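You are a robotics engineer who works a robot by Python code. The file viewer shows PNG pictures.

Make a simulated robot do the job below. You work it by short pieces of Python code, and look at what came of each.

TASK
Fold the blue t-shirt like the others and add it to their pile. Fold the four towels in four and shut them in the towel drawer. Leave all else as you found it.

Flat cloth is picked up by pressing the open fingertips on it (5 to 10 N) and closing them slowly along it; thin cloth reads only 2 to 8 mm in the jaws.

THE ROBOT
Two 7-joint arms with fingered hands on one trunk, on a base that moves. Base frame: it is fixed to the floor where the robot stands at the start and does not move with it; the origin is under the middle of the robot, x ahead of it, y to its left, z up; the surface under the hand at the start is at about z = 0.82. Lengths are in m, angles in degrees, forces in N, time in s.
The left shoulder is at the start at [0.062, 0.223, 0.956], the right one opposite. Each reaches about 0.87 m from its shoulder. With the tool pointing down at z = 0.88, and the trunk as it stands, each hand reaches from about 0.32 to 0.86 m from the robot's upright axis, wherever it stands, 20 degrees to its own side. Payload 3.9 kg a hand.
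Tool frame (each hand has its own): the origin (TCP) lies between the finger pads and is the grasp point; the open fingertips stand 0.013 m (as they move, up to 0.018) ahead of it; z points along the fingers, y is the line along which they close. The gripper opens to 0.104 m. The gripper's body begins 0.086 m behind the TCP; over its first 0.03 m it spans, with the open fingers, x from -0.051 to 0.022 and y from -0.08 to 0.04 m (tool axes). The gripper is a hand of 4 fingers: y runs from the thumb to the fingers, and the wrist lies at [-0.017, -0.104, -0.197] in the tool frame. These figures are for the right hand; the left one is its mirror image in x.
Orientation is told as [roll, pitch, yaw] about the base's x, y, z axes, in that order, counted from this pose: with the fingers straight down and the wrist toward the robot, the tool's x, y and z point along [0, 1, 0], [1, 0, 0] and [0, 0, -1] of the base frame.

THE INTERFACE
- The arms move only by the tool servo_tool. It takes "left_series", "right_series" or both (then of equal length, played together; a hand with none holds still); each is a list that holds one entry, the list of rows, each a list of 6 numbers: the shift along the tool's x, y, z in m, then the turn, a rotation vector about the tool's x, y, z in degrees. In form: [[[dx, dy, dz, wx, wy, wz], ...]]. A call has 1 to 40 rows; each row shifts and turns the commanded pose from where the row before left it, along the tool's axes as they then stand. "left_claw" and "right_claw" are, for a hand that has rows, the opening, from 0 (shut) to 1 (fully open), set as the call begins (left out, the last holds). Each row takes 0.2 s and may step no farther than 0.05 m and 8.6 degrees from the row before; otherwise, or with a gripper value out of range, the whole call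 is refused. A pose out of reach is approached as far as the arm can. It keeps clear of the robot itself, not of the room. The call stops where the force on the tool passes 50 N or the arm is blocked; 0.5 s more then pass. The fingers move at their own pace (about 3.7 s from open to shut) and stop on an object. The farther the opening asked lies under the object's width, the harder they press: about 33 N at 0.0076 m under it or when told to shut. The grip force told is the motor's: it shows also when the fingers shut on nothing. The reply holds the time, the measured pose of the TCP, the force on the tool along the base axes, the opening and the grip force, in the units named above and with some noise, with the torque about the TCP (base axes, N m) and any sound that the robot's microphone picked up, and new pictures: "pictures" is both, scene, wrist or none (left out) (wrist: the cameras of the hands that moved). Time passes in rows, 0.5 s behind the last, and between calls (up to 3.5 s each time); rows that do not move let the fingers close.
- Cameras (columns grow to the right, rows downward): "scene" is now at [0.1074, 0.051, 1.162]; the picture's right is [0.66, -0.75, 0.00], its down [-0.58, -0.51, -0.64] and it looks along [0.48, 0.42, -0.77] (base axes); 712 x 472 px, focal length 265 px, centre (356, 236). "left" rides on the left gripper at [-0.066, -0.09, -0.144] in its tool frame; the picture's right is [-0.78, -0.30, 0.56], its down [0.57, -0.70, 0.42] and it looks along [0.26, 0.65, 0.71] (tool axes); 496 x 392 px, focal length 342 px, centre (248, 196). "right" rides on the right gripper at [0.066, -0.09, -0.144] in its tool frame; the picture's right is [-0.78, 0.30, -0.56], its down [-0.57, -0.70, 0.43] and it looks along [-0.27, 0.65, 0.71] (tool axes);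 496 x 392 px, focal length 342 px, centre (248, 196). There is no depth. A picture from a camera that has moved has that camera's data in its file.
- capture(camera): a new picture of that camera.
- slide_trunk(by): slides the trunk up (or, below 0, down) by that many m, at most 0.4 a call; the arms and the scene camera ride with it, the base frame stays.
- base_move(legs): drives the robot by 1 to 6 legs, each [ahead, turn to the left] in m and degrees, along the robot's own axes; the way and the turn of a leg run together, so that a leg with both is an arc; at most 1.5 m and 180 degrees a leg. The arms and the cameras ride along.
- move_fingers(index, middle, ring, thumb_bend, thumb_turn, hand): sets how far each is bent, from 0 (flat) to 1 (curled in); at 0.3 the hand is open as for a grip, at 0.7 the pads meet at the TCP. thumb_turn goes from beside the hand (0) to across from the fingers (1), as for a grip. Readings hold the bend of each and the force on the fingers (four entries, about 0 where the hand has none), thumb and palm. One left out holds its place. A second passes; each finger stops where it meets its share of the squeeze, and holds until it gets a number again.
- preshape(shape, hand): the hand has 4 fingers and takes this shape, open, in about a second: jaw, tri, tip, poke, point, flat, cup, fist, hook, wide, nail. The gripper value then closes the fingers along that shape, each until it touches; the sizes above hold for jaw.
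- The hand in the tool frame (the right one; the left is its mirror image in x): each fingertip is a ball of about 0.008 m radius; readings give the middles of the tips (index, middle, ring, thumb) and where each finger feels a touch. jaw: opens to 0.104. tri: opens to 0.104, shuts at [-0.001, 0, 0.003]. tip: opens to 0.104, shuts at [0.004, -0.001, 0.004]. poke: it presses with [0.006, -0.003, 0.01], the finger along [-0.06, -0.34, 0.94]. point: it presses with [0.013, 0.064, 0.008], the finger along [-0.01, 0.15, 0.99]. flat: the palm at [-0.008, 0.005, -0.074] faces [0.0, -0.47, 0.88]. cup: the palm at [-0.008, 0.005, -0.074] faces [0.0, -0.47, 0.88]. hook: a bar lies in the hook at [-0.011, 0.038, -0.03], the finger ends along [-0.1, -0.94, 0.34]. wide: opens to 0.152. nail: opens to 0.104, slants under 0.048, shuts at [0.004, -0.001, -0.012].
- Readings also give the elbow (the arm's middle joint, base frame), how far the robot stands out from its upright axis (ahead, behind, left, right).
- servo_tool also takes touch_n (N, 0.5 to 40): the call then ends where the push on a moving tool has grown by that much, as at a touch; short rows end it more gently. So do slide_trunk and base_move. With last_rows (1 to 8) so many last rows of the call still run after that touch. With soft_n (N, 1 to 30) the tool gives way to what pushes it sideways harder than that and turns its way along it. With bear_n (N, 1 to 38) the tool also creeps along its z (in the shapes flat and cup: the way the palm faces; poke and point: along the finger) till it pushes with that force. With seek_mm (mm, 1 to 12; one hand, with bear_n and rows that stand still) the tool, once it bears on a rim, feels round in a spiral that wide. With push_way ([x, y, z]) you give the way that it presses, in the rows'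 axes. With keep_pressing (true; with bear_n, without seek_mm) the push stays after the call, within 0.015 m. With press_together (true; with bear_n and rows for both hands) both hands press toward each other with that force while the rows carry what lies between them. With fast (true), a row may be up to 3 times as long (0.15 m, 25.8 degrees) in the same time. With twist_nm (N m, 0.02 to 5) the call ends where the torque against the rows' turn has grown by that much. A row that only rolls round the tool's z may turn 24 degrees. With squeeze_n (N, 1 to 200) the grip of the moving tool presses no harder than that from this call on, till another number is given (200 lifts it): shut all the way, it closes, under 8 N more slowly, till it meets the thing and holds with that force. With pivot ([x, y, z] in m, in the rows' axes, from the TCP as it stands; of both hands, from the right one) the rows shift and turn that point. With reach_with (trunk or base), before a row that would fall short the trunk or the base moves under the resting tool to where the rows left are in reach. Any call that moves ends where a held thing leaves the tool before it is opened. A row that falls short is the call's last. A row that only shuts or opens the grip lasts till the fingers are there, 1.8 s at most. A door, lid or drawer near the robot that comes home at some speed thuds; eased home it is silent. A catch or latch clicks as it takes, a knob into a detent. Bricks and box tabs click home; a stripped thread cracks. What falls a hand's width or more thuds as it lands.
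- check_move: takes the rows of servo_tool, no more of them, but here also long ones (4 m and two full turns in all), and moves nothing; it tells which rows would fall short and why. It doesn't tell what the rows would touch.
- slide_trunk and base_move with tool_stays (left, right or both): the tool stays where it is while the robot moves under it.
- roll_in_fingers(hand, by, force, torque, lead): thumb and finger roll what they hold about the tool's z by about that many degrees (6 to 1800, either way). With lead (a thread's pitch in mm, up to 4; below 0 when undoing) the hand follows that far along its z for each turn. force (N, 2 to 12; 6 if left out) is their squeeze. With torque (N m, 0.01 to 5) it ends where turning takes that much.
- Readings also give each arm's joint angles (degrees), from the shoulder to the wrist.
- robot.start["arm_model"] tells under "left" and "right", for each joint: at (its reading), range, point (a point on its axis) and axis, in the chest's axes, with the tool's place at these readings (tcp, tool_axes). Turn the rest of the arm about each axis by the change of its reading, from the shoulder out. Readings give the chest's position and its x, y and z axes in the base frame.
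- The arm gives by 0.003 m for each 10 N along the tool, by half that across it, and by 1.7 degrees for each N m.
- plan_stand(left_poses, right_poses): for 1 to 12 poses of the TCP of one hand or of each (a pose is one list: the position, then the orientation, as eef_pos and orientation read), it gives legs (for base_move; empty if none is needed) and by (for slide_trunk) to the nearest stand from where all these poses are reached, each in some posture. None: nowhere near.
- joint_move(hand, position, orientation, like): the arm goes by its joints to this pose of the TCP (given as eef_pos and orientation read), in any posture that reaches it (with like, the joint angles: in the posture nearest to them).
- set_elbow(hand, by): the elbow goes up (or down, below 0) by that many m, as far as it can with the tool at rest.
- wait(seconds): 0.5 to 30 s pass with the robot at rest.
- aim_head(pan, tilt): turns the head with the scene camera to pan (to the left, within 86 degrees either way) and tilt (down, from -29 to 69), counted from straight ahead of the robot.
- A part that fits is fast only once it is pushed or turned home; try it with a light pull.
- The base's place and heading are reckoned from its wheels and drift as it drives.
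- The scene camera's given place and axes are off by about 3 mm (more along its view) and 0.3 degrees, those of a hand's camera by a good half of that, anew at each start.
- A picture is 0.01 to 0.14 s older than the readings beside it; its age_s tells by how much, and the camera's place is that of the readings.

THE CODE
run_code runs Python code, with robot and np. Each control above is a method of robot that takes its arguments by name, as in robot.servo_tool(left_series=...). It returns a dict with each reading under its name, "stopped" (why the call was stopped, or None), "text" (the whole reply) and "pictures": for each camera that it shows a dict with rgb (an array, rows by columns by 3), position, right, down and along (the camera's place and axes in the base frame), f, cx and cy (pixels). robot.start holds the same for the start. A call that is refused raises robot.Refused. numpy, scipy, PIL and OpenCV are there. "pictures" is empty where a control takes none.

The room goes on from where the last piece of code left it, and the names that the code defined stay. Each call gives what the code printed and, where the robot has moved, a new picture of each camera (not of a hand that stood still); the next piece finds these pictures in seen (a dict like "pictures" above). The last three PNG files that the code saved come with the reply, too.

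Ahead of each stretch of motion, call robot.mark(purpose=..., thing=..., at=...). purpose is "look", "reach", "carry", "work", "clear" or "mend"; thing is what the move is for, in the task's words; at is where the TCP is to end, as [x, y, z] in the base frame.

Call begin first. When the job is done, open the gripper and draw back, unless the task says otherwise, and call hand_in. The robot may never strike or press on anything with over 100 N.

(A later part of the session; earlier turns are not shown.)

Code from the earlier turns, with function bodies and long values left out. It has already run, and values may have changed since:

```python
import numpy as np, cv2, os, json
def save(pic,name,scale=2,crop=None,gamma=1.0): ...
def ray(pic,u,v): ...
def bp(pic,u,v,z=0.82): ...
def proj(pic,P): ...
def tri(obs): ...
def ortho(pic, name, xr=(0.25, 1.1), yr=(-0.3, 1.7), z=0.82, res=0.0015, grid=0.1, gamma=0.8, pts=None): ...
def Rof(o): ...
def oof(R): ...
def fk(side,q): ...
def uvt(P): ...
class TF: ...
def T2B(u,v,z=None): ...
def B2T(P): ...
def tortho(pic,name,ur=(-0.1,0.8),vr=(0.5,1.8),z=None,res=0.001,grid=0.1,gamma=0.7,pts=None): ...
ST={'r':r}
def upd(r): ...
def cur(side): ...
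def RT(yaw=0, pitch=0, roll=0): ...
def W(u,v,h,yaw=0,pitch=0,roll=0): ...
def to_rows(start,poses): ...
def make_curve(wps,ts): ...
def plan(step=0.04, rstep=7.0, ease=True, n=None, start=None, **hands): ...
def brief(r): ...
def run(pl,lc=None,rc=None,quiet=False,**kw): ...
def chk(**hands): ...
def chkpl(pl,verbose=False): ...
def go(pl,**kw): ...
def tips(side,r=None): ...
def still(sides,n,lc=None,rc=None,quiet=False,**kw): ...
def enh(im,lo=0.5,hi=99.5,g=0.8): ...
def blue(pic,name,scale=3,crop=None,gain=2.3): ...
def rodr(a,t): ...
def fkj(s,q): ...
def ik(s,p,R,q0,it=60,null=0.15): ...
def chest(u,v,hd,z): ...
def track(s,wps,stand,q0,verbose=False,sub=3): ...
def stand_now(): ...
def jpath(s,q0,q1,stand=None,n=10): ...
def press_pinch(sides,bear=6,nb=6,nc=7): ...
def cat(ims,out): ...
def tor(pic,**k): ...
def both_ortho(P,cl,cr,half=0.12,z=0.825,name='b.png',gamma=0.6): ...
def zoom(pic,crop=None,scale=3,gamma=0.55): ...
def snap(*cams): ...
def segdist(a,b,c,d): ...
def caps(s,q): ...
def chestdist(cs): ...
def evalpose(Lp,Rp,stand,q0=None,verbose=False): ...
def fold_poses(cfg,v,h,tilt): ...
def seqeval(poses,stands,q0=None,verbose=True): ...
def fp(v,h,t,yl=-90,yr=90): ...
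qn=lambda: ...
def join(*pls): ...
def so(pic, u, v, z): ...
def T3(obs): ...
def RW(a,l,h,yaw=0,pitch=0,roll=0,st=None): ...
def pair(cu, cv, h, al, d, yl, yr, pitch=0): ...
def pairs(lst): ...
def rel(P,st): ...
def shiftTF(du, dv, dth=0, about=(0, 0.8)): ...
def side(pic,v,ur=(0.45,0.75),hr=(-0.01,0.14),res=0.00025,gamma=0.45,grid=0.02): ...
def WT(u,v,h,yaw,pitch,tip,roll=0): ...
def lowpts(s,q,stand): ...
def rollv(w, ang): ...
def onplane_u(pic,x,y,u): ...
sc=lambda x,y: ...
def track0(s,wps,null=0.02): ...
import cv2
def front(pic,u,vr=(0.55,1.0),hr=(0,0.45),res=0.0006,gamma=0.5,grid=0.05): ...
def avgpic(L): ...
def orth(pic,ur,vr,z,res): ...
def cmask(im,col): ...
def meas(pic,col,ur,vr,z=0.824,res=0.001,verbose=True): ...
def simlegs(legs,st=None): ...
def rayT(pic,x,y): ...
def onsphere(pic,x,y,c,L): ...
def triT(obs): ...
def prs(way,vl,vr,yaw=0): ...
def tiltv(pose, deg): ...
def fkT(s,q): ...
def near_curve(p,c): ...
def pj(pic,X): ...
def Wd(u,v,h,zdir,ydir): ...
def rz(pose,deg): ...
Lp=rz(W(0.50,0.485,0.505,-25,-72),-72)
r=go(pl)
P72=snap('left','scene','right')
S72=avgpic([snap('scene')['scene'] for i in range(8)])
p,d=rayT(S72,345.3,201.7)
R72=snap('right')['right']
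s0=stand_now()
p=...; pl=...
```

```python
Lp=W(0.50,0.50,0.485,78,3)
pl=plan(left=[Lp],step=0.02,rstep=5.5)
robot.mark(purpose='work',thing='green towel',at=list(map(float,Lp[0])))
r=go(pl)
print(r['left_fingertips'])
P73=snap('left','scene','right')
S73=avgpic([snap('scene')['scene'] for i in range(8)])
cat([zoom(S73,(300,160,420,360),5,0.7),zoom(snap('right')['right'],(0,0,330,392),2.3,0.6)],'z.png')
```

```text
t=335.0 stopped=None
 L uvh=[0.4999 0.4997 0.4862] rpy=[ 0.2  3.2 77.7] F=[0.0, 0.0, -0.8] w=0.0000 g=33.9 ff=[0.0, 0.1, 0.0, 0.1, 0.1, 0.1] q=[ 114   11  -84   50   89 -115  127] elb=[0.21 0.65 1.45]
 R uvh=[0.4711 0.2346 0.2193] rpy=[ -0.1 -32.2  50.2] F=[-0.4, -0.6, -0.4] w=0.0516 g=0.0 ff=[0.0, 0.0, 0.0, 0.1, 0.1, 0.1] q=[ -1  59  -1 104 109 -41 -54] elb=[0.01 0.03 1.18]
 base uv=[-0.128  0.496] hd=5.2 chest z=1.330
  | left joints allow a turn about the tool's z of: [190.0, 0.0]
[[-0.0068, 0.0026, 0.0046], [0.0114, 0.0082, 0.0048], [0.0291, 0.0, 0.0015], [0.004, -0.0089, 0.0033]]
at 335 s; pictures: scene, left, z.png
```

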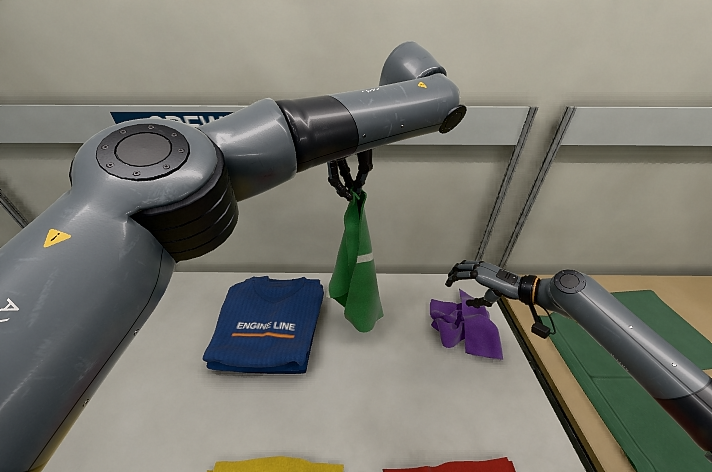

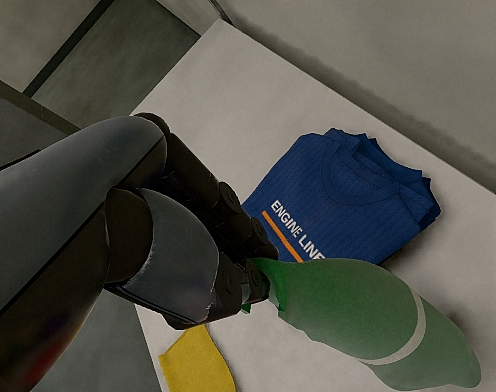

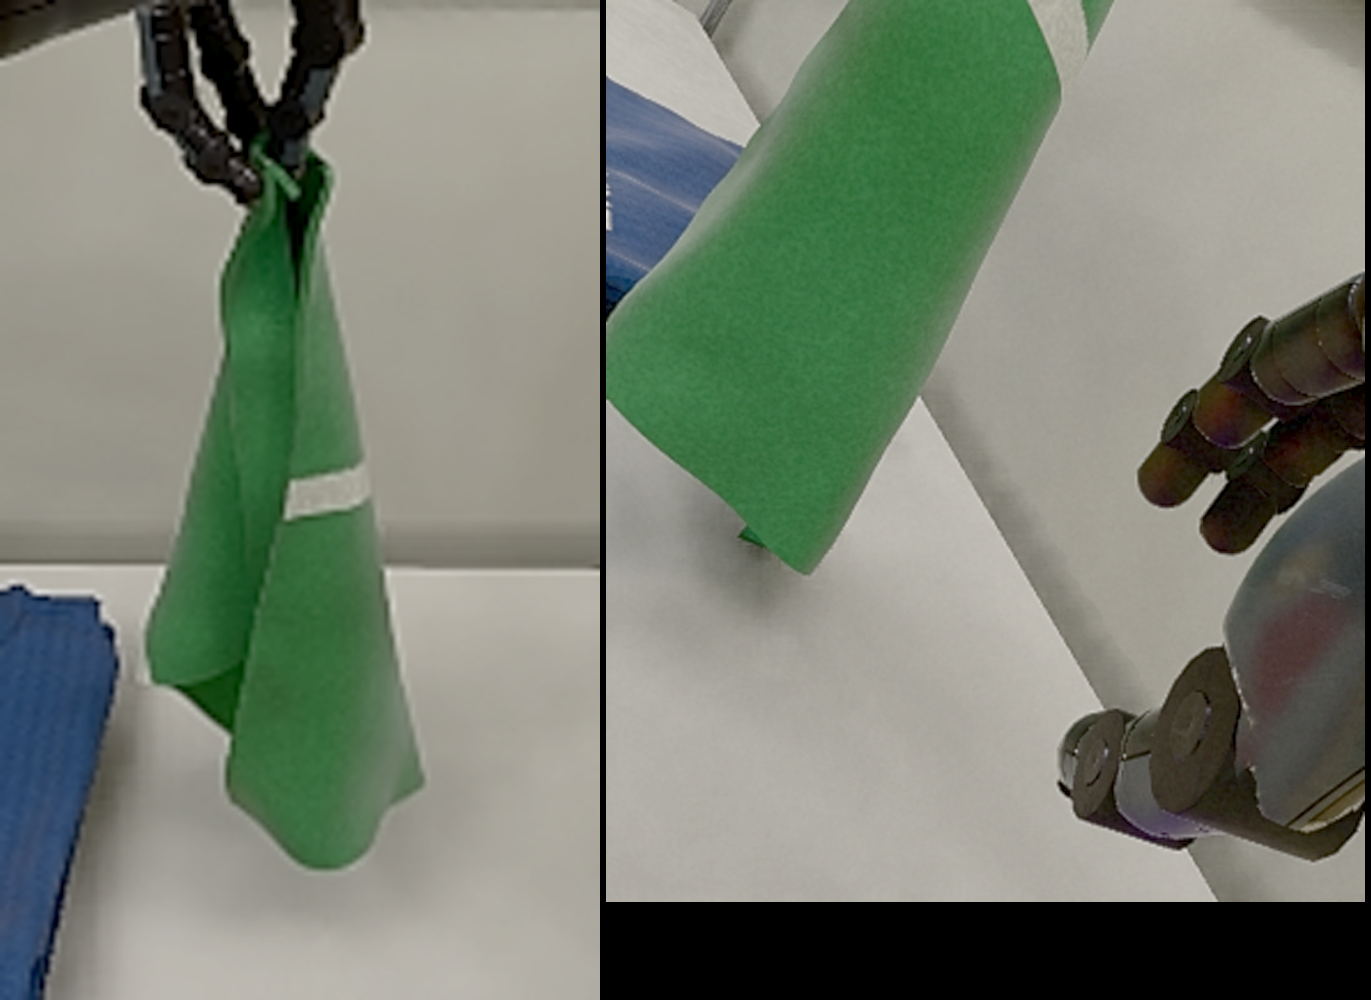

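```python
S73=avgpic([snap('scene')['scene'] for i in range(24)])
def enh(pic,crop,sc,lo=None,hi=None):
    im=np.array(pic['rgb'],float)[crop[1]:crop[3],crop[0]:crop[2]]
    im=cv2.resize(im,None,fx=sc,fy=sc,interpolation=cv2.INTER_CUBIC)
    lo=lo if lo is not None else np.percentile(im,1); hi=hi if hi is not None else np.percentile(im,70)
    return np.clip((im-lo)/(hi-lo)*255,0,255).astype(np.uint8)
e=enh(S73,(320,180,395,340),7,0,130)
im=np.array(S73['rgb'],float)[180:340,320:395]; g=cv2.resize(im[...,0],None,fx=7,fy=7,interpolation=cv2.INTER_CUBIC)
g=np.clip((g-10)/(75-10)*255,0,255).astype(np.uint8)
L73=avgpic([snap('left')['left'] for i in range(6)])
cat([e,np.dstack([g]*3)],'z.png'); cat([zoom(L73,(230,230,496,392),4,0.55)],'z2.png')
```

```text
at 337 s; pictures: z.png, z2.png
```

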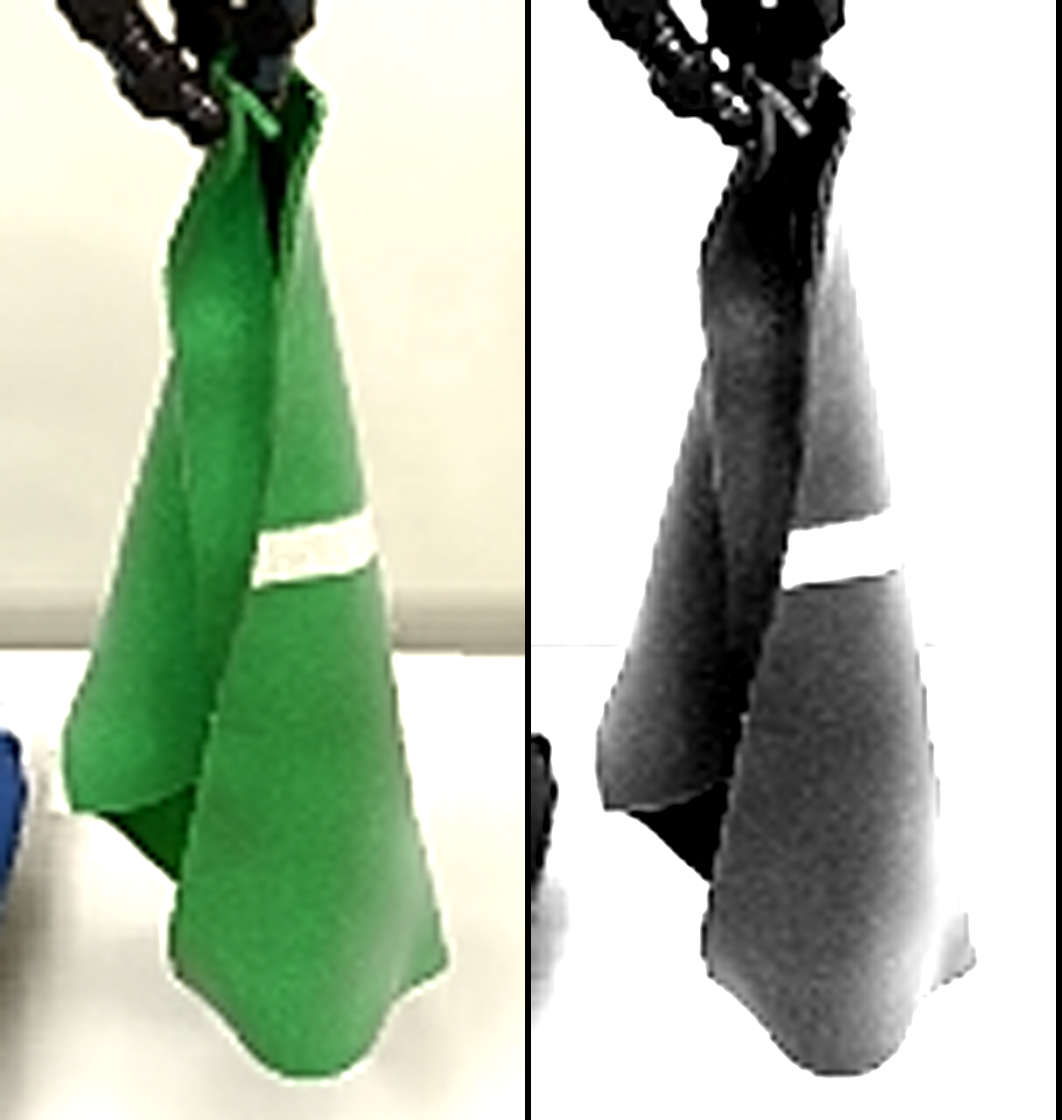

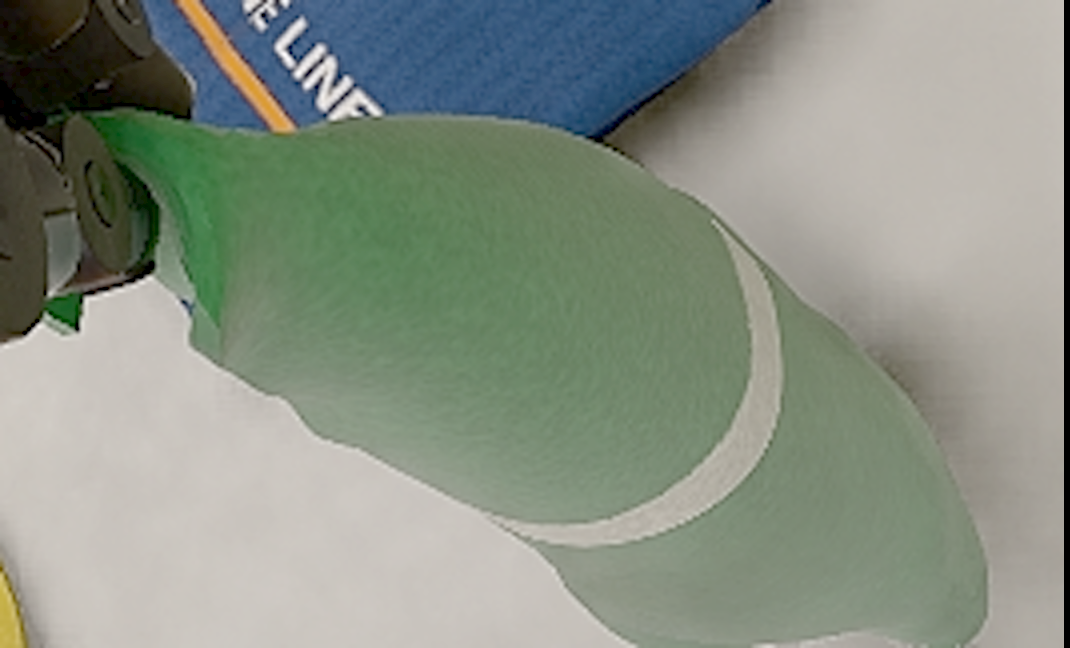

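```python
Ls=[W(0.52,0.46,0.49,20,-15),W(0.55,0.39,0.495,-25,-35),W(0.565,0.345,0.495,-58,-42)]
Rs=[W(0.44,0.20,0.22,45,-28),W(0.42,0.17,0.22,38,-24),W(0.41,0.15,0.22,32,-20)]
pl=plan(left=Ls,right=Rs,step=0.02,rstep=6)
print(len(pl['left']))
robot.mark(purpose='work',thing='green towel',at=list(map(float,Ls[-1][0])))
r=go(pl)
print(r['left_fingertips'])
upd(robot.aim_head(pan=-5,tilt=52))
P74=snap('left','scene','right')
S74=avgpic([snap('scene')['scene'] for i in range(8)])
cat([zoom(S74,(330,80,480,300),4.5,0.7),zoom(snap('right')['right'],(0,0,330,392),2.3,0.6)],'z.png')
```

```text
26
t=343.0 stopped=None
 L uvh=[0.5648 0.3455 0.4959] rpy=[  0.7 -42.3 -58.6] F=[-0.2, 0.9, -1.0] w=0.0000 g=33.4 ff=[0.1, 0.0, 0.0, 0.1, 0.1, 0.0] q=[ 96  32 -90  72  17   7  85] elb=[0.22 0.78 1.39]
 R uvh=[0.4098 0.1502 0.2198] rpy=[  0.1 -19.7  31.7] F=[-0.8, -1.0, 0.3] w=0.0516 g=0.1 ff=[0.0, 0.0, 0.0, 0.0, 0.0, 0.1] q=[-28  77  10 120  89 -25 -19] elb=[-0.06 -0.    1.27]
 base uv=[-0.128  0.496] hd=5.2 chest z=1.330
  | left joints allow a turn about the tool's z of: [40.0, -140.0]
  | right joints allow a turn about the tool's z of: [0.0, -180.0]
[[-0.0072, 0.0044, 0.0035], [0.0111, 0.0075, 0.0054], [0.0291, 0.0, 0.0015], [0.0043, -0.0077, 0.0019]]
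at 345 s; pictures: scene, right, left, z.png
```

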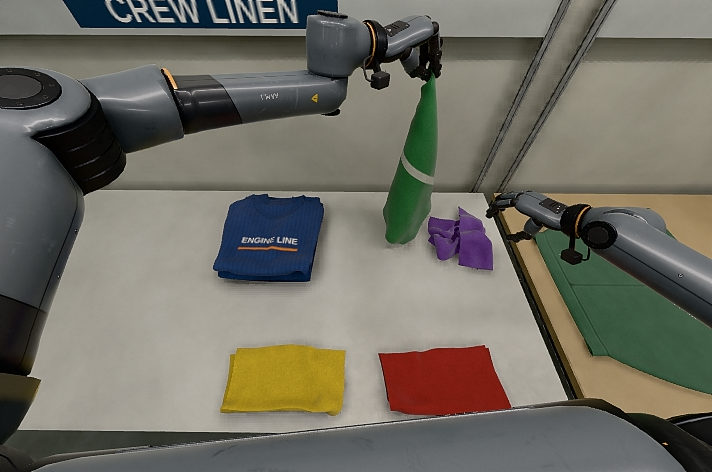

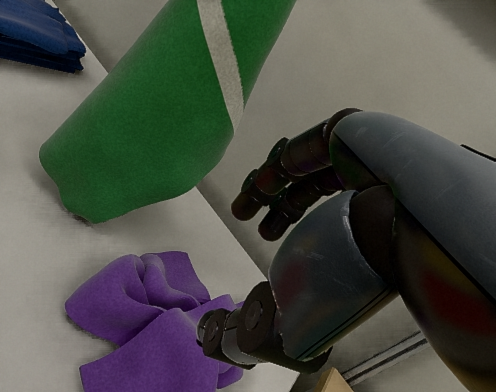

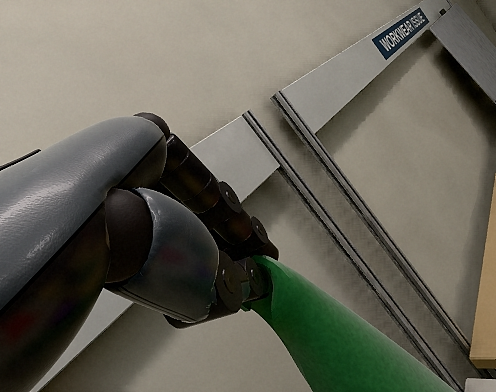

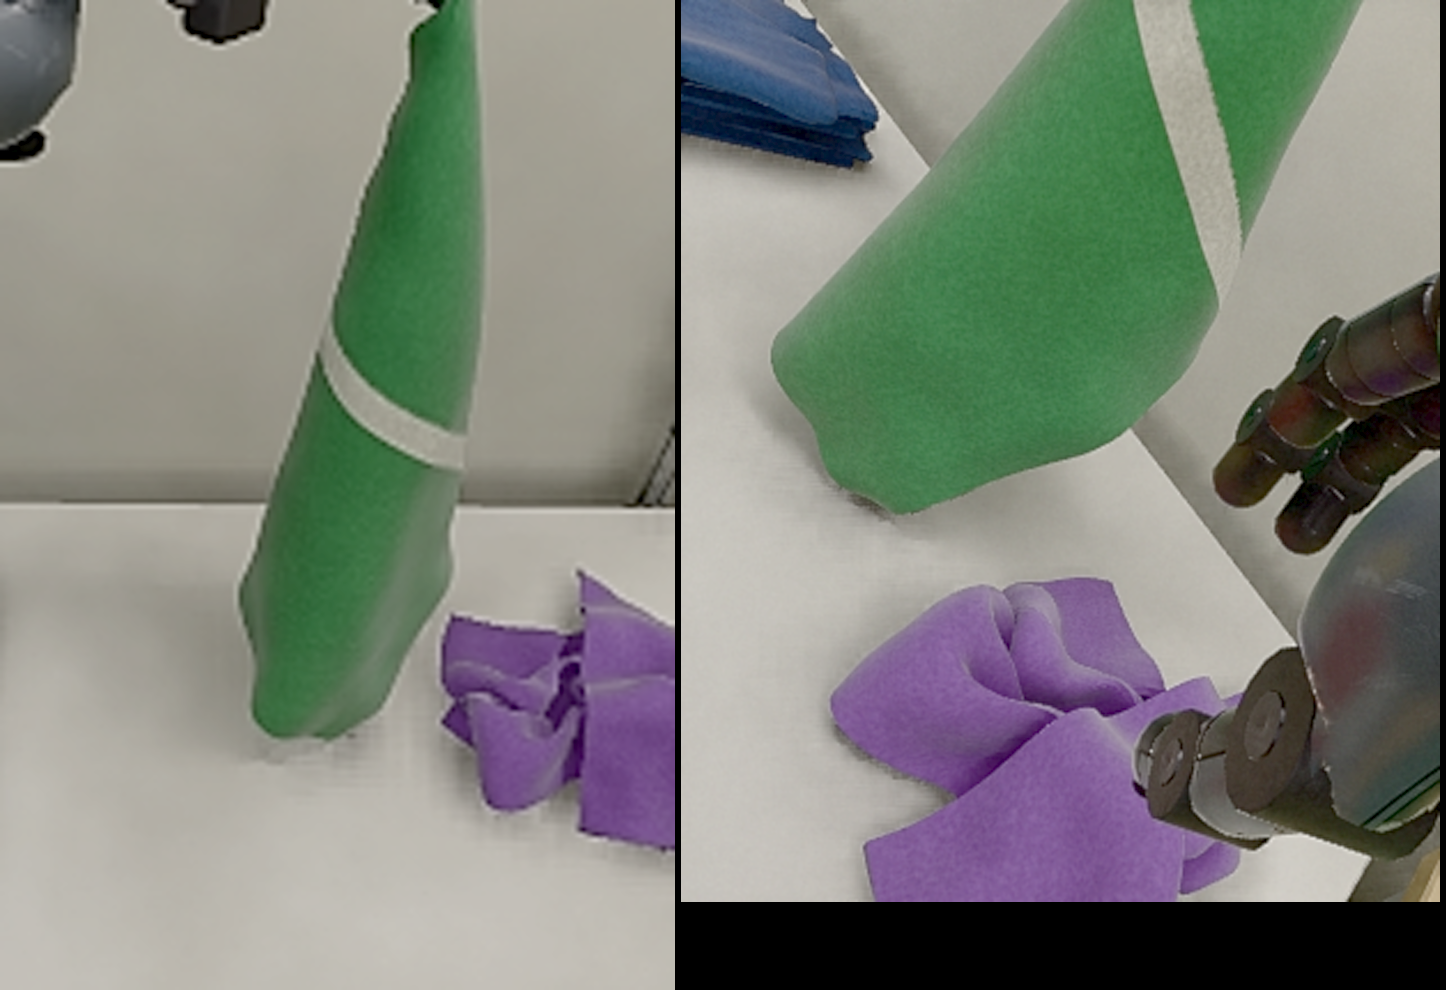

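```python
Ls=[W(0.515,0.395,0.47,-55,-35),W(0.40,0.505,0.315,-50,-25),W(0.285,0.60,0.13,-45,-22)]
pl=plan(left=Ls,step=0.025,rstep=6)
print(len(pl['left']))
robot.mark(purpose='work',thing='green towel',at=list(map(float,Ls[-1][0])))
r=go(pl)
print(r['left_fingertips'])
P75=snap('left','scene','right')
S75=avgpic([snap('scene')['scene'] for i in range(8)])
cat([zoom(S75,(290,170,480,340),5,0.7)],'z.png')
cat([tor(S75,ur=(0.15,0.78),vr=(0.0,0.75),z=0.826,res=0.001,grid=0.05)],'o.png')
```

```text
24
t=349.8 stopped=None
 L uvh=[0.2832 0.6005 0.1311] rpy=[ -0.1 -21.9 -45.1] F=[0.0, 0.1, -0.4] w=0.0000 g=32.7 ff=[0.0, 0.0, 0.0, 0.0, 0.0, 0.1] q=[ 29  73 -79 120 -45 -13 100] elb=[0.   0.99 1.24]
 R uvh=[0.4094 0.1505 0.2201] rpy=[  0.1 -19.8  31.7] F=[-0.7, -0.6, 0.1] w=0.0516 g=0.0 ff=[0.0, 0.0, 0.0, 0.1, 0.0, 0.0] q=[-28  77  10 120  89 -25 -19] elb=[-0.06 -0.    1.27]
 base uv=[-0.128  0.496] hd=5.2 chest z=1.331
  | left joints allow a turn about the tool's z of: [300.0, -130.0]
[[-0.0072, 0.0044, 0.0035], [0.0111, 0.0075, 0.0054], [0.0291, 0.0, 0.0015], [0.0043, -0.0077, 0.0019]]
at 350 s; pictures: scene, left, z.png, o.png
```

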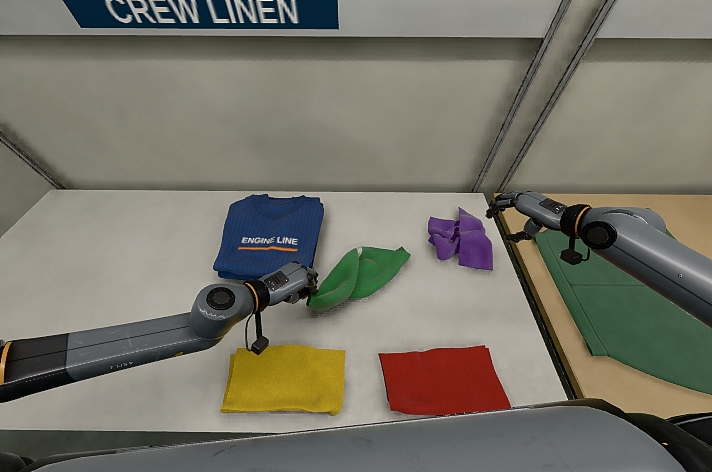

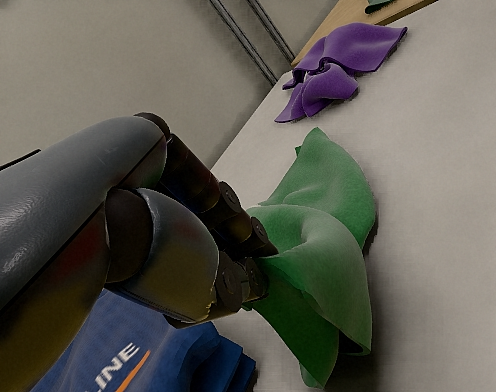

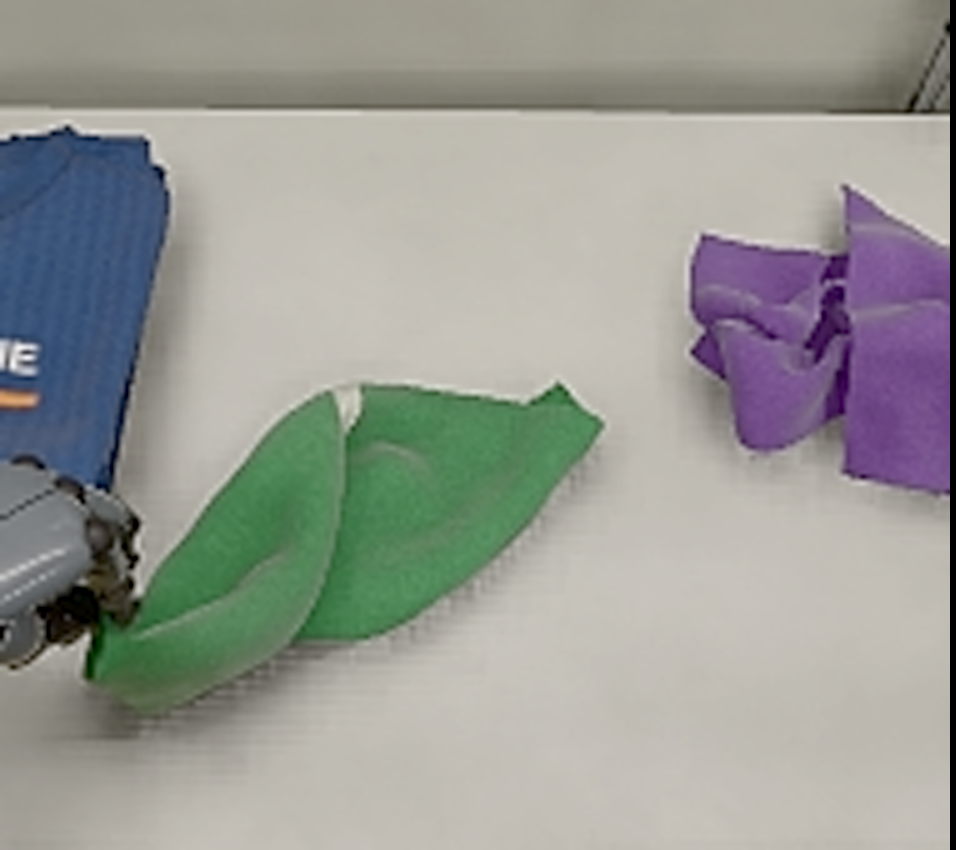

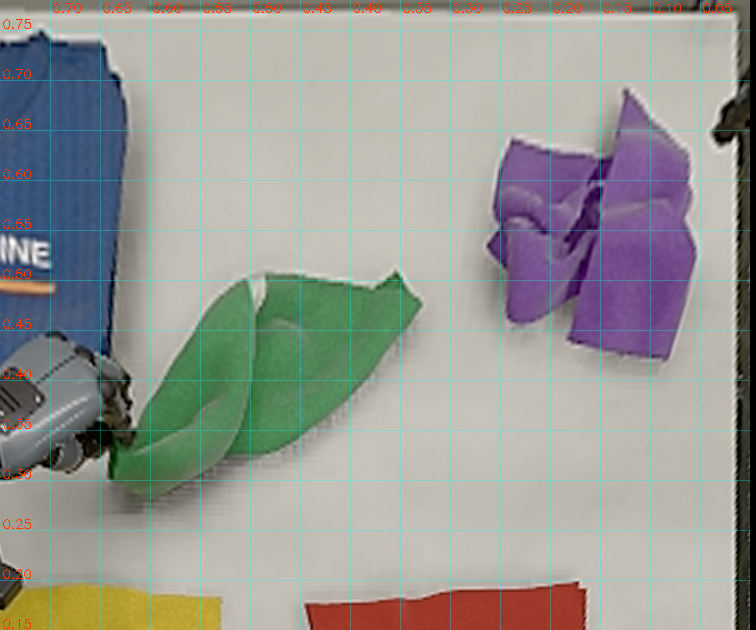

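```python
L75=avgpic([snap('left')['left'] for i in range(6)]); R75=avgpic([snap('right')['right'] for i in range(6)])
S75=avgpic([snap('scene')['scene'] for i in range(24)])
cat([zoom(L75,(220,110,400,392),4,0.55),zoom(R75,(0,0,300,392),2.8,0.55)],'z.png')
cat([enh(S75,(300,235,420,320),11,0,150)],'z2.png')
```

```text
at 350 s; pictures: z.png, z2.png
```

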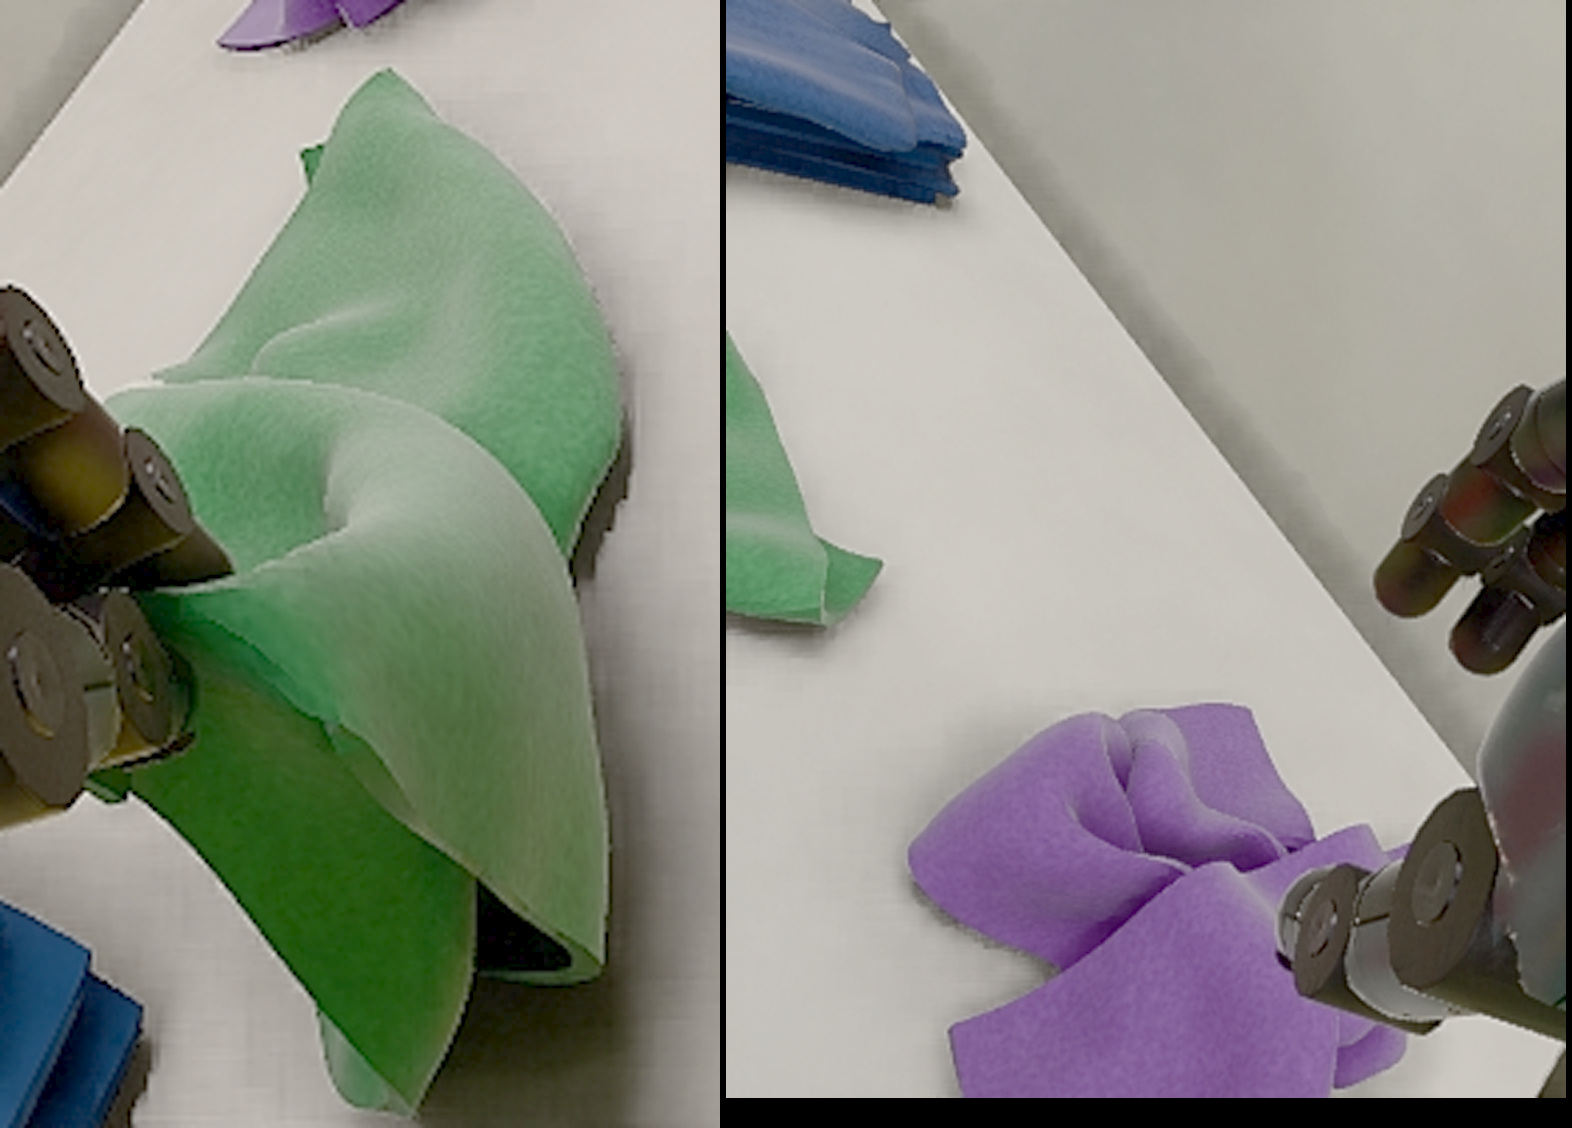

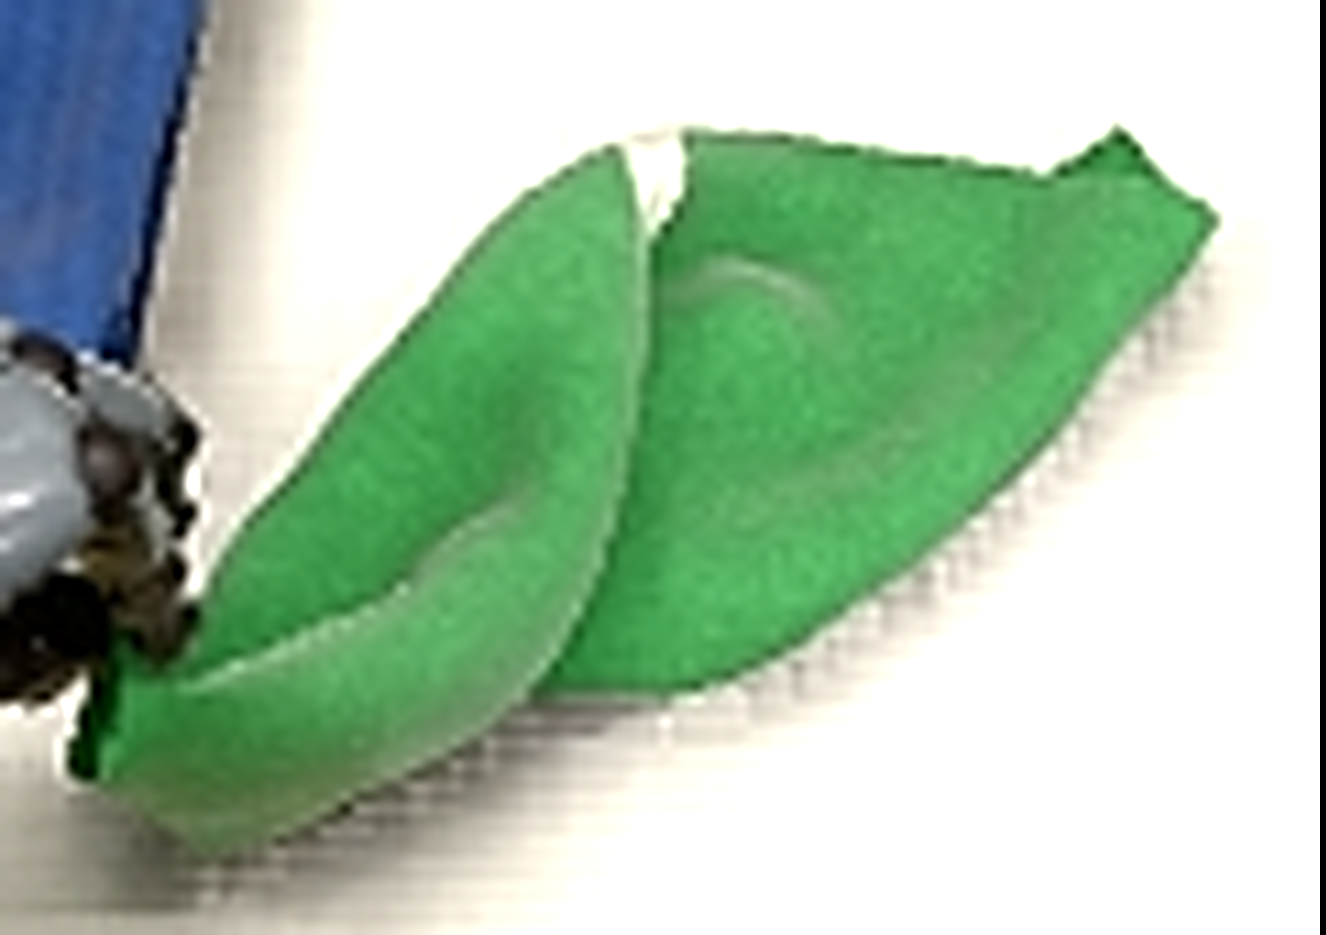

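```python
Rs=[W(0.455,0.29,0.15,18,-10),W(0.478,0.358,0.06,8,-2)]
pl=plan(right=Rs,step=0.035)
robot.mark(purpose='reach',thing='green towel',at=list(map(float,W(0.48,0.36,0.01)[0])))
r=go(pl)
P76=snap('scene','right')
R76=avgpic([snap('right')['right'] for i in range(4)])
kg=dict(ur=(0.36,0.60),vr=(0.28,0.56),z=0.83,res=0.0005,grid=0.05)
cat([zoom(R76,(0,60,326,392),2,0.55),tor(R76,**kg)],'z.png')
print(tips('right'))
```

```text
t=352.4 stopped=None
 L uvh=[0.2833 0.6006 0.131 ] rpy=[ -0.2 -21.9 -45.1] F=[-0.1, 0.2, 0.0] w=0.0000 g=33.1 ff=[0.1, 0.0, 0.0, 0.0, 0.0, 0.0] q=[ 29  73 -79 120 -45 -13 100] elb=[0.   0.99 1.25]
 R uvh=[0.4781 0.3579 0.0597] rpy=[-0.2 -2.   7.8] F=[-0.1, -0.4, 0.2] w=0.0516 g=0.1 ff=[0.0, 0.0, 0.0, 0.1, 0.0, 0.0] q=[ 12  31 -34  96   8 -57  40] elb=[0.06 0.16 1.08]
 base uv=[-0.128  0.496] hd=5.2 chest z=1.331
  | right joints allow a turn about the tool's z of: [150.0, -140.0]
[[0.5109858  0.37254627 0.88007087]
 [0.51266002 0.3518776  0.87900188]
 [0.51640991 0.33130614 0.88170809]
 [0.44490105 0.35273919 0.87802752]]
at 352 s; pictures: scene, right, z.png
```

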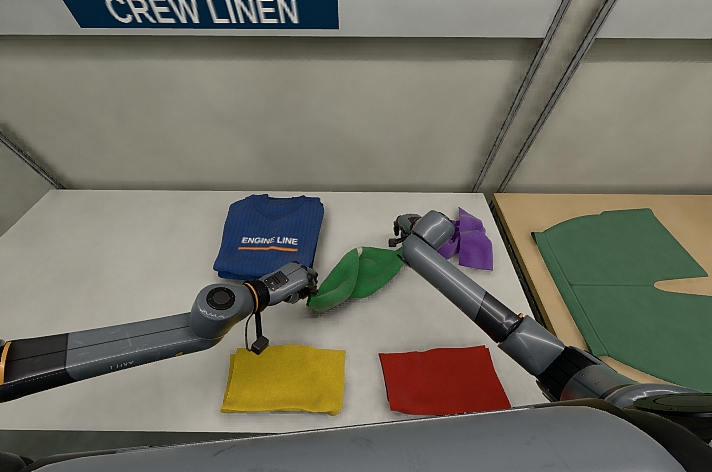

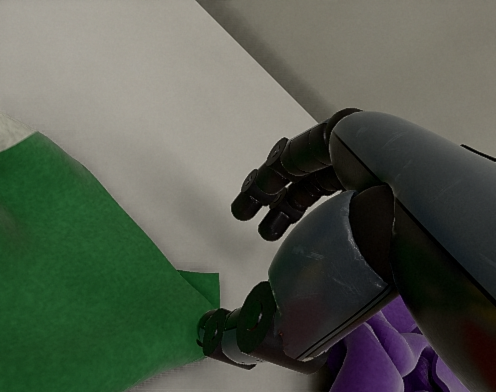

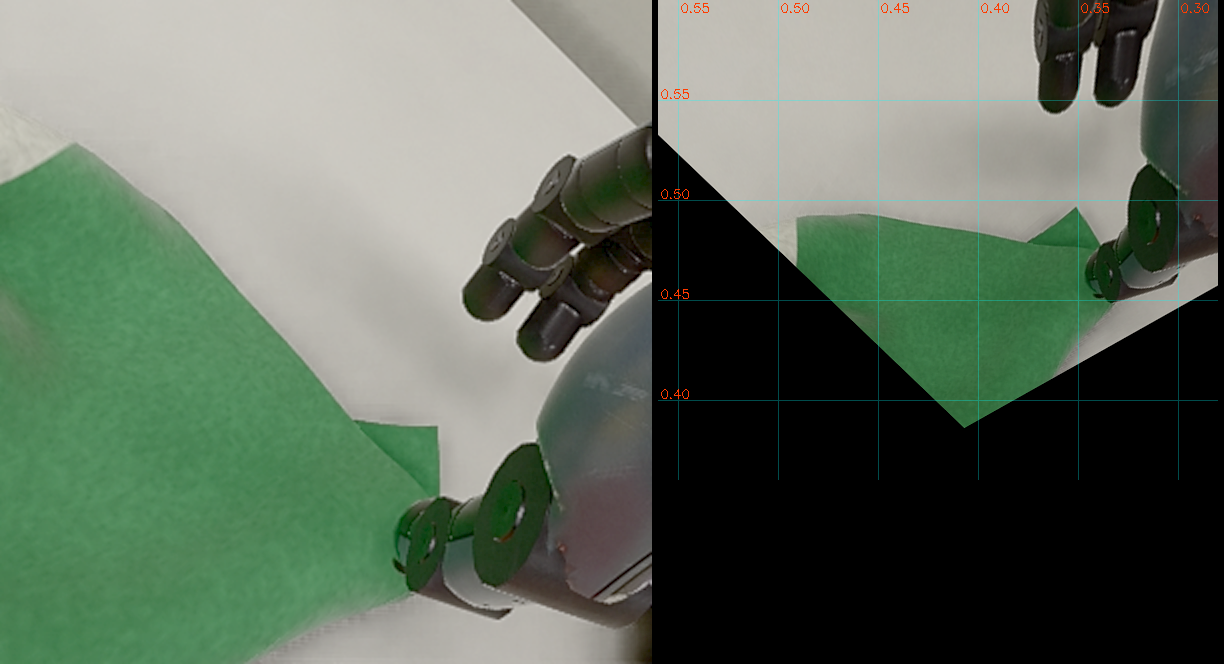

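```python
pl=plan(right=[W(0.458,0.354,0.035,5,-1),W(0.457,0.354,0.02,5,-1)],step=0.015)
r=go(pl,quiet=True)
r=press_pinch(['right'],bear=6,nb=5)
print(ST['r']['right_fingertips'])
P77=snap('scene','right')
cat([zoom(P77['right'],(0,60,326,392),2,0.55)],'z.png')
```

```text
t=356.4 stopped=None
 L uvh=[0.2825 0.6007 0.1311] rpy=[ -0.2 -21.9 -45.1] F=[0.0, 0.2, -0.2] w=0.0000 g=32.7 ff=[0.1, 0.0, 0.0, 0.1, 0.0, 0.0] q=[ 29  73 -79 120 -45 -13 100] elb=[0.   0.99 1.25]
 R uvh=[0.458  0.354  0.0096] rpy=[-0.1 -1.6  5.1] F=[-0.3, -1.1, 5.6] w=0.0507 g=0.1 ff=[0.1, 0.0, 0.0, 0.0, 0.0, 0.0] q=[  8  28 -35  90   1 -51  44] elb=[0.04 0.17 1.07]
 base uv=[-0.128  0.496] hd=5.2 chest z=1.330
  | right joints allow a turn about the tool's z of: [130.0, -130.0]
right [[0.4907 0.3671 0.8283]
 [0.4912 0.3456 0.8277]
 [0.495  0.3256 0.8313]
 [0.4245 0.3504 0.8282]]
t=360.4 stopped=None
 L uvh=[0.2827 0.6009 0.1311] rpy=[ -0.2 -21.9 -45.1] F=[0.0, 0.0, -0.1] w=0.0000 g=33.0 ff=[0.0, 0.0, 0.1, 0.0, 0.0, 0.1] q=[ 29  73 -79 120 -45 -13 100] elb=[0.   0.99 1.25]
 R uvh=[0.4574 0.3546 0.0106] rpy=[ 0.  -1.4  5.2] F=[-0.1, 0.0, 6.2] w=0.0000 g=32.8 ff=[0.0, 0.1, 0.0, 0.0, 0.0, 0.0] q=[  8  28 -35  90   2 -52  44] elb=[0.04 0.17 1.07]
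 base uv=[-0.128  0.496] hd=5.2 chest z=1.330
  | right joints allow a turn about the tool's z of: [130.0, -130.0]
[[0.0071, 0.008, 0.0037], [-0.0108, 0.0055, 0.0042], [-0.0296, 0.0027, 0.0011], [-0.0021, -0.0124, 0.0031]]
at 360 s; pictures: scene, right, z.png
```

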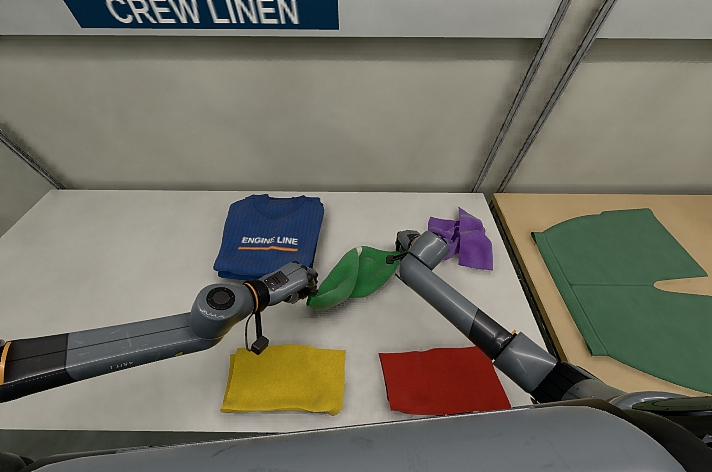

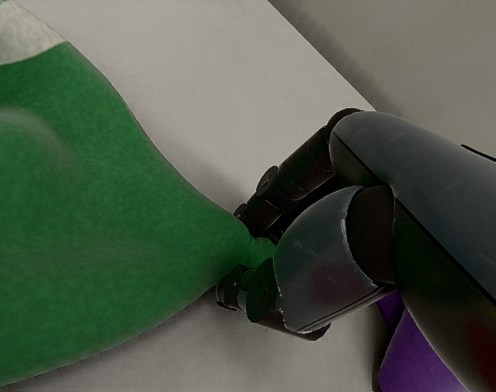

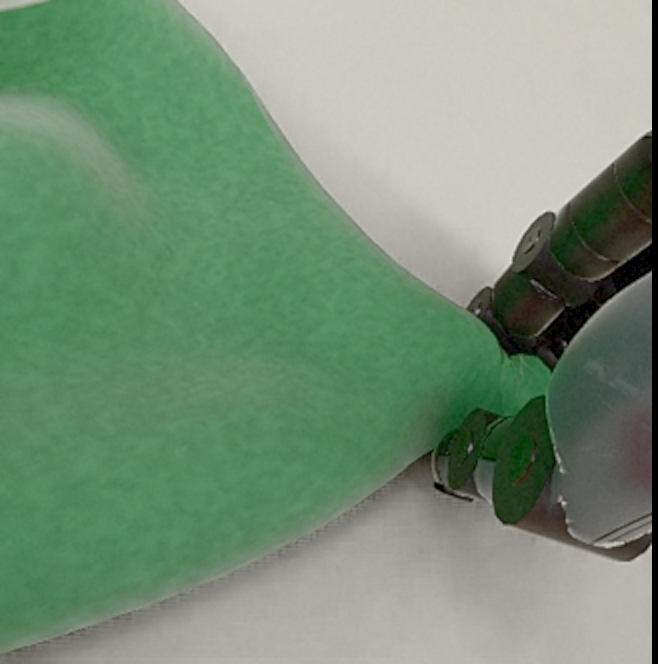

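```python
Ls=[W(0.37,0.615,0.21,-38,-22),W(0.46,0.655,0.31,-30,-25)]
Rs=[W(0.46,0.325,0.16,8,-12),W(0.46,0.265,0.31,10,-25)]
pl=plan(left=Ls,right=Rs,step=0.028)
robot.mark(purpose='work',thing='green towel',at=list(map(float,Rs[-1][0])))
r=go(pl)
print(r['left_fingertips'],r['right_fingertips'])
P78=snap('scene','left','right')
S78=avgpic([snap('scene')['scene'] for i in range(8)])
cat([zoom(S78,(250,130,500,330),4.5,0.7)],'z.png')
```

```text
t=363.8 stopped=None
 L uvh=[0.4604 0.6545 0.3109] rpy=[  0.1 -25.  -29.8] F=[0.0, -0.1, -0.4] w=0.0000 g=33.0 ff=[0.0, 0.1, 0.1, 0.0, 0.0, 0.0] q=[ 74  80 -95 118   0 -17  92] elb=[0.07 0.98 1.37]
 R uvh=[0.4615 0.2645 0.3061] rpy=[  0.1 -24.7   9.8] F=[-0.7, 0.1, 0.1] w=0.0000 g=32.6 ff=[0.0, 0.1, 0.0, 0.1, 0.0, 0.0] q=[ -3  49  -7 131  19 -56  36] elb=[0.   0.07 1.14]
 base uv=[-0.128  0.496] hd=5.2 chest z=1.331
  | left joints allow a turn about the tool's z of: [360.0, -130.0]
  | right joints allow a turn about the tool's z of: [110.0, -230.0]
[[-0.0078, 0.0039, 0.0037], [0.0116, 0.0083, 0.0047], [0.0291, 0.0, 0.0015], [0.0043, -0.0077, 0.0019]] [[0.0067, 0.0091, 0.0046], [-0.0116, 0.0069, 0.0049], [-0.0293, 0.0005, 0.0002], [-0.0007, -0.0132, 0.0027]]
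at 364 s; pictures: scene, right, left, z.png
```

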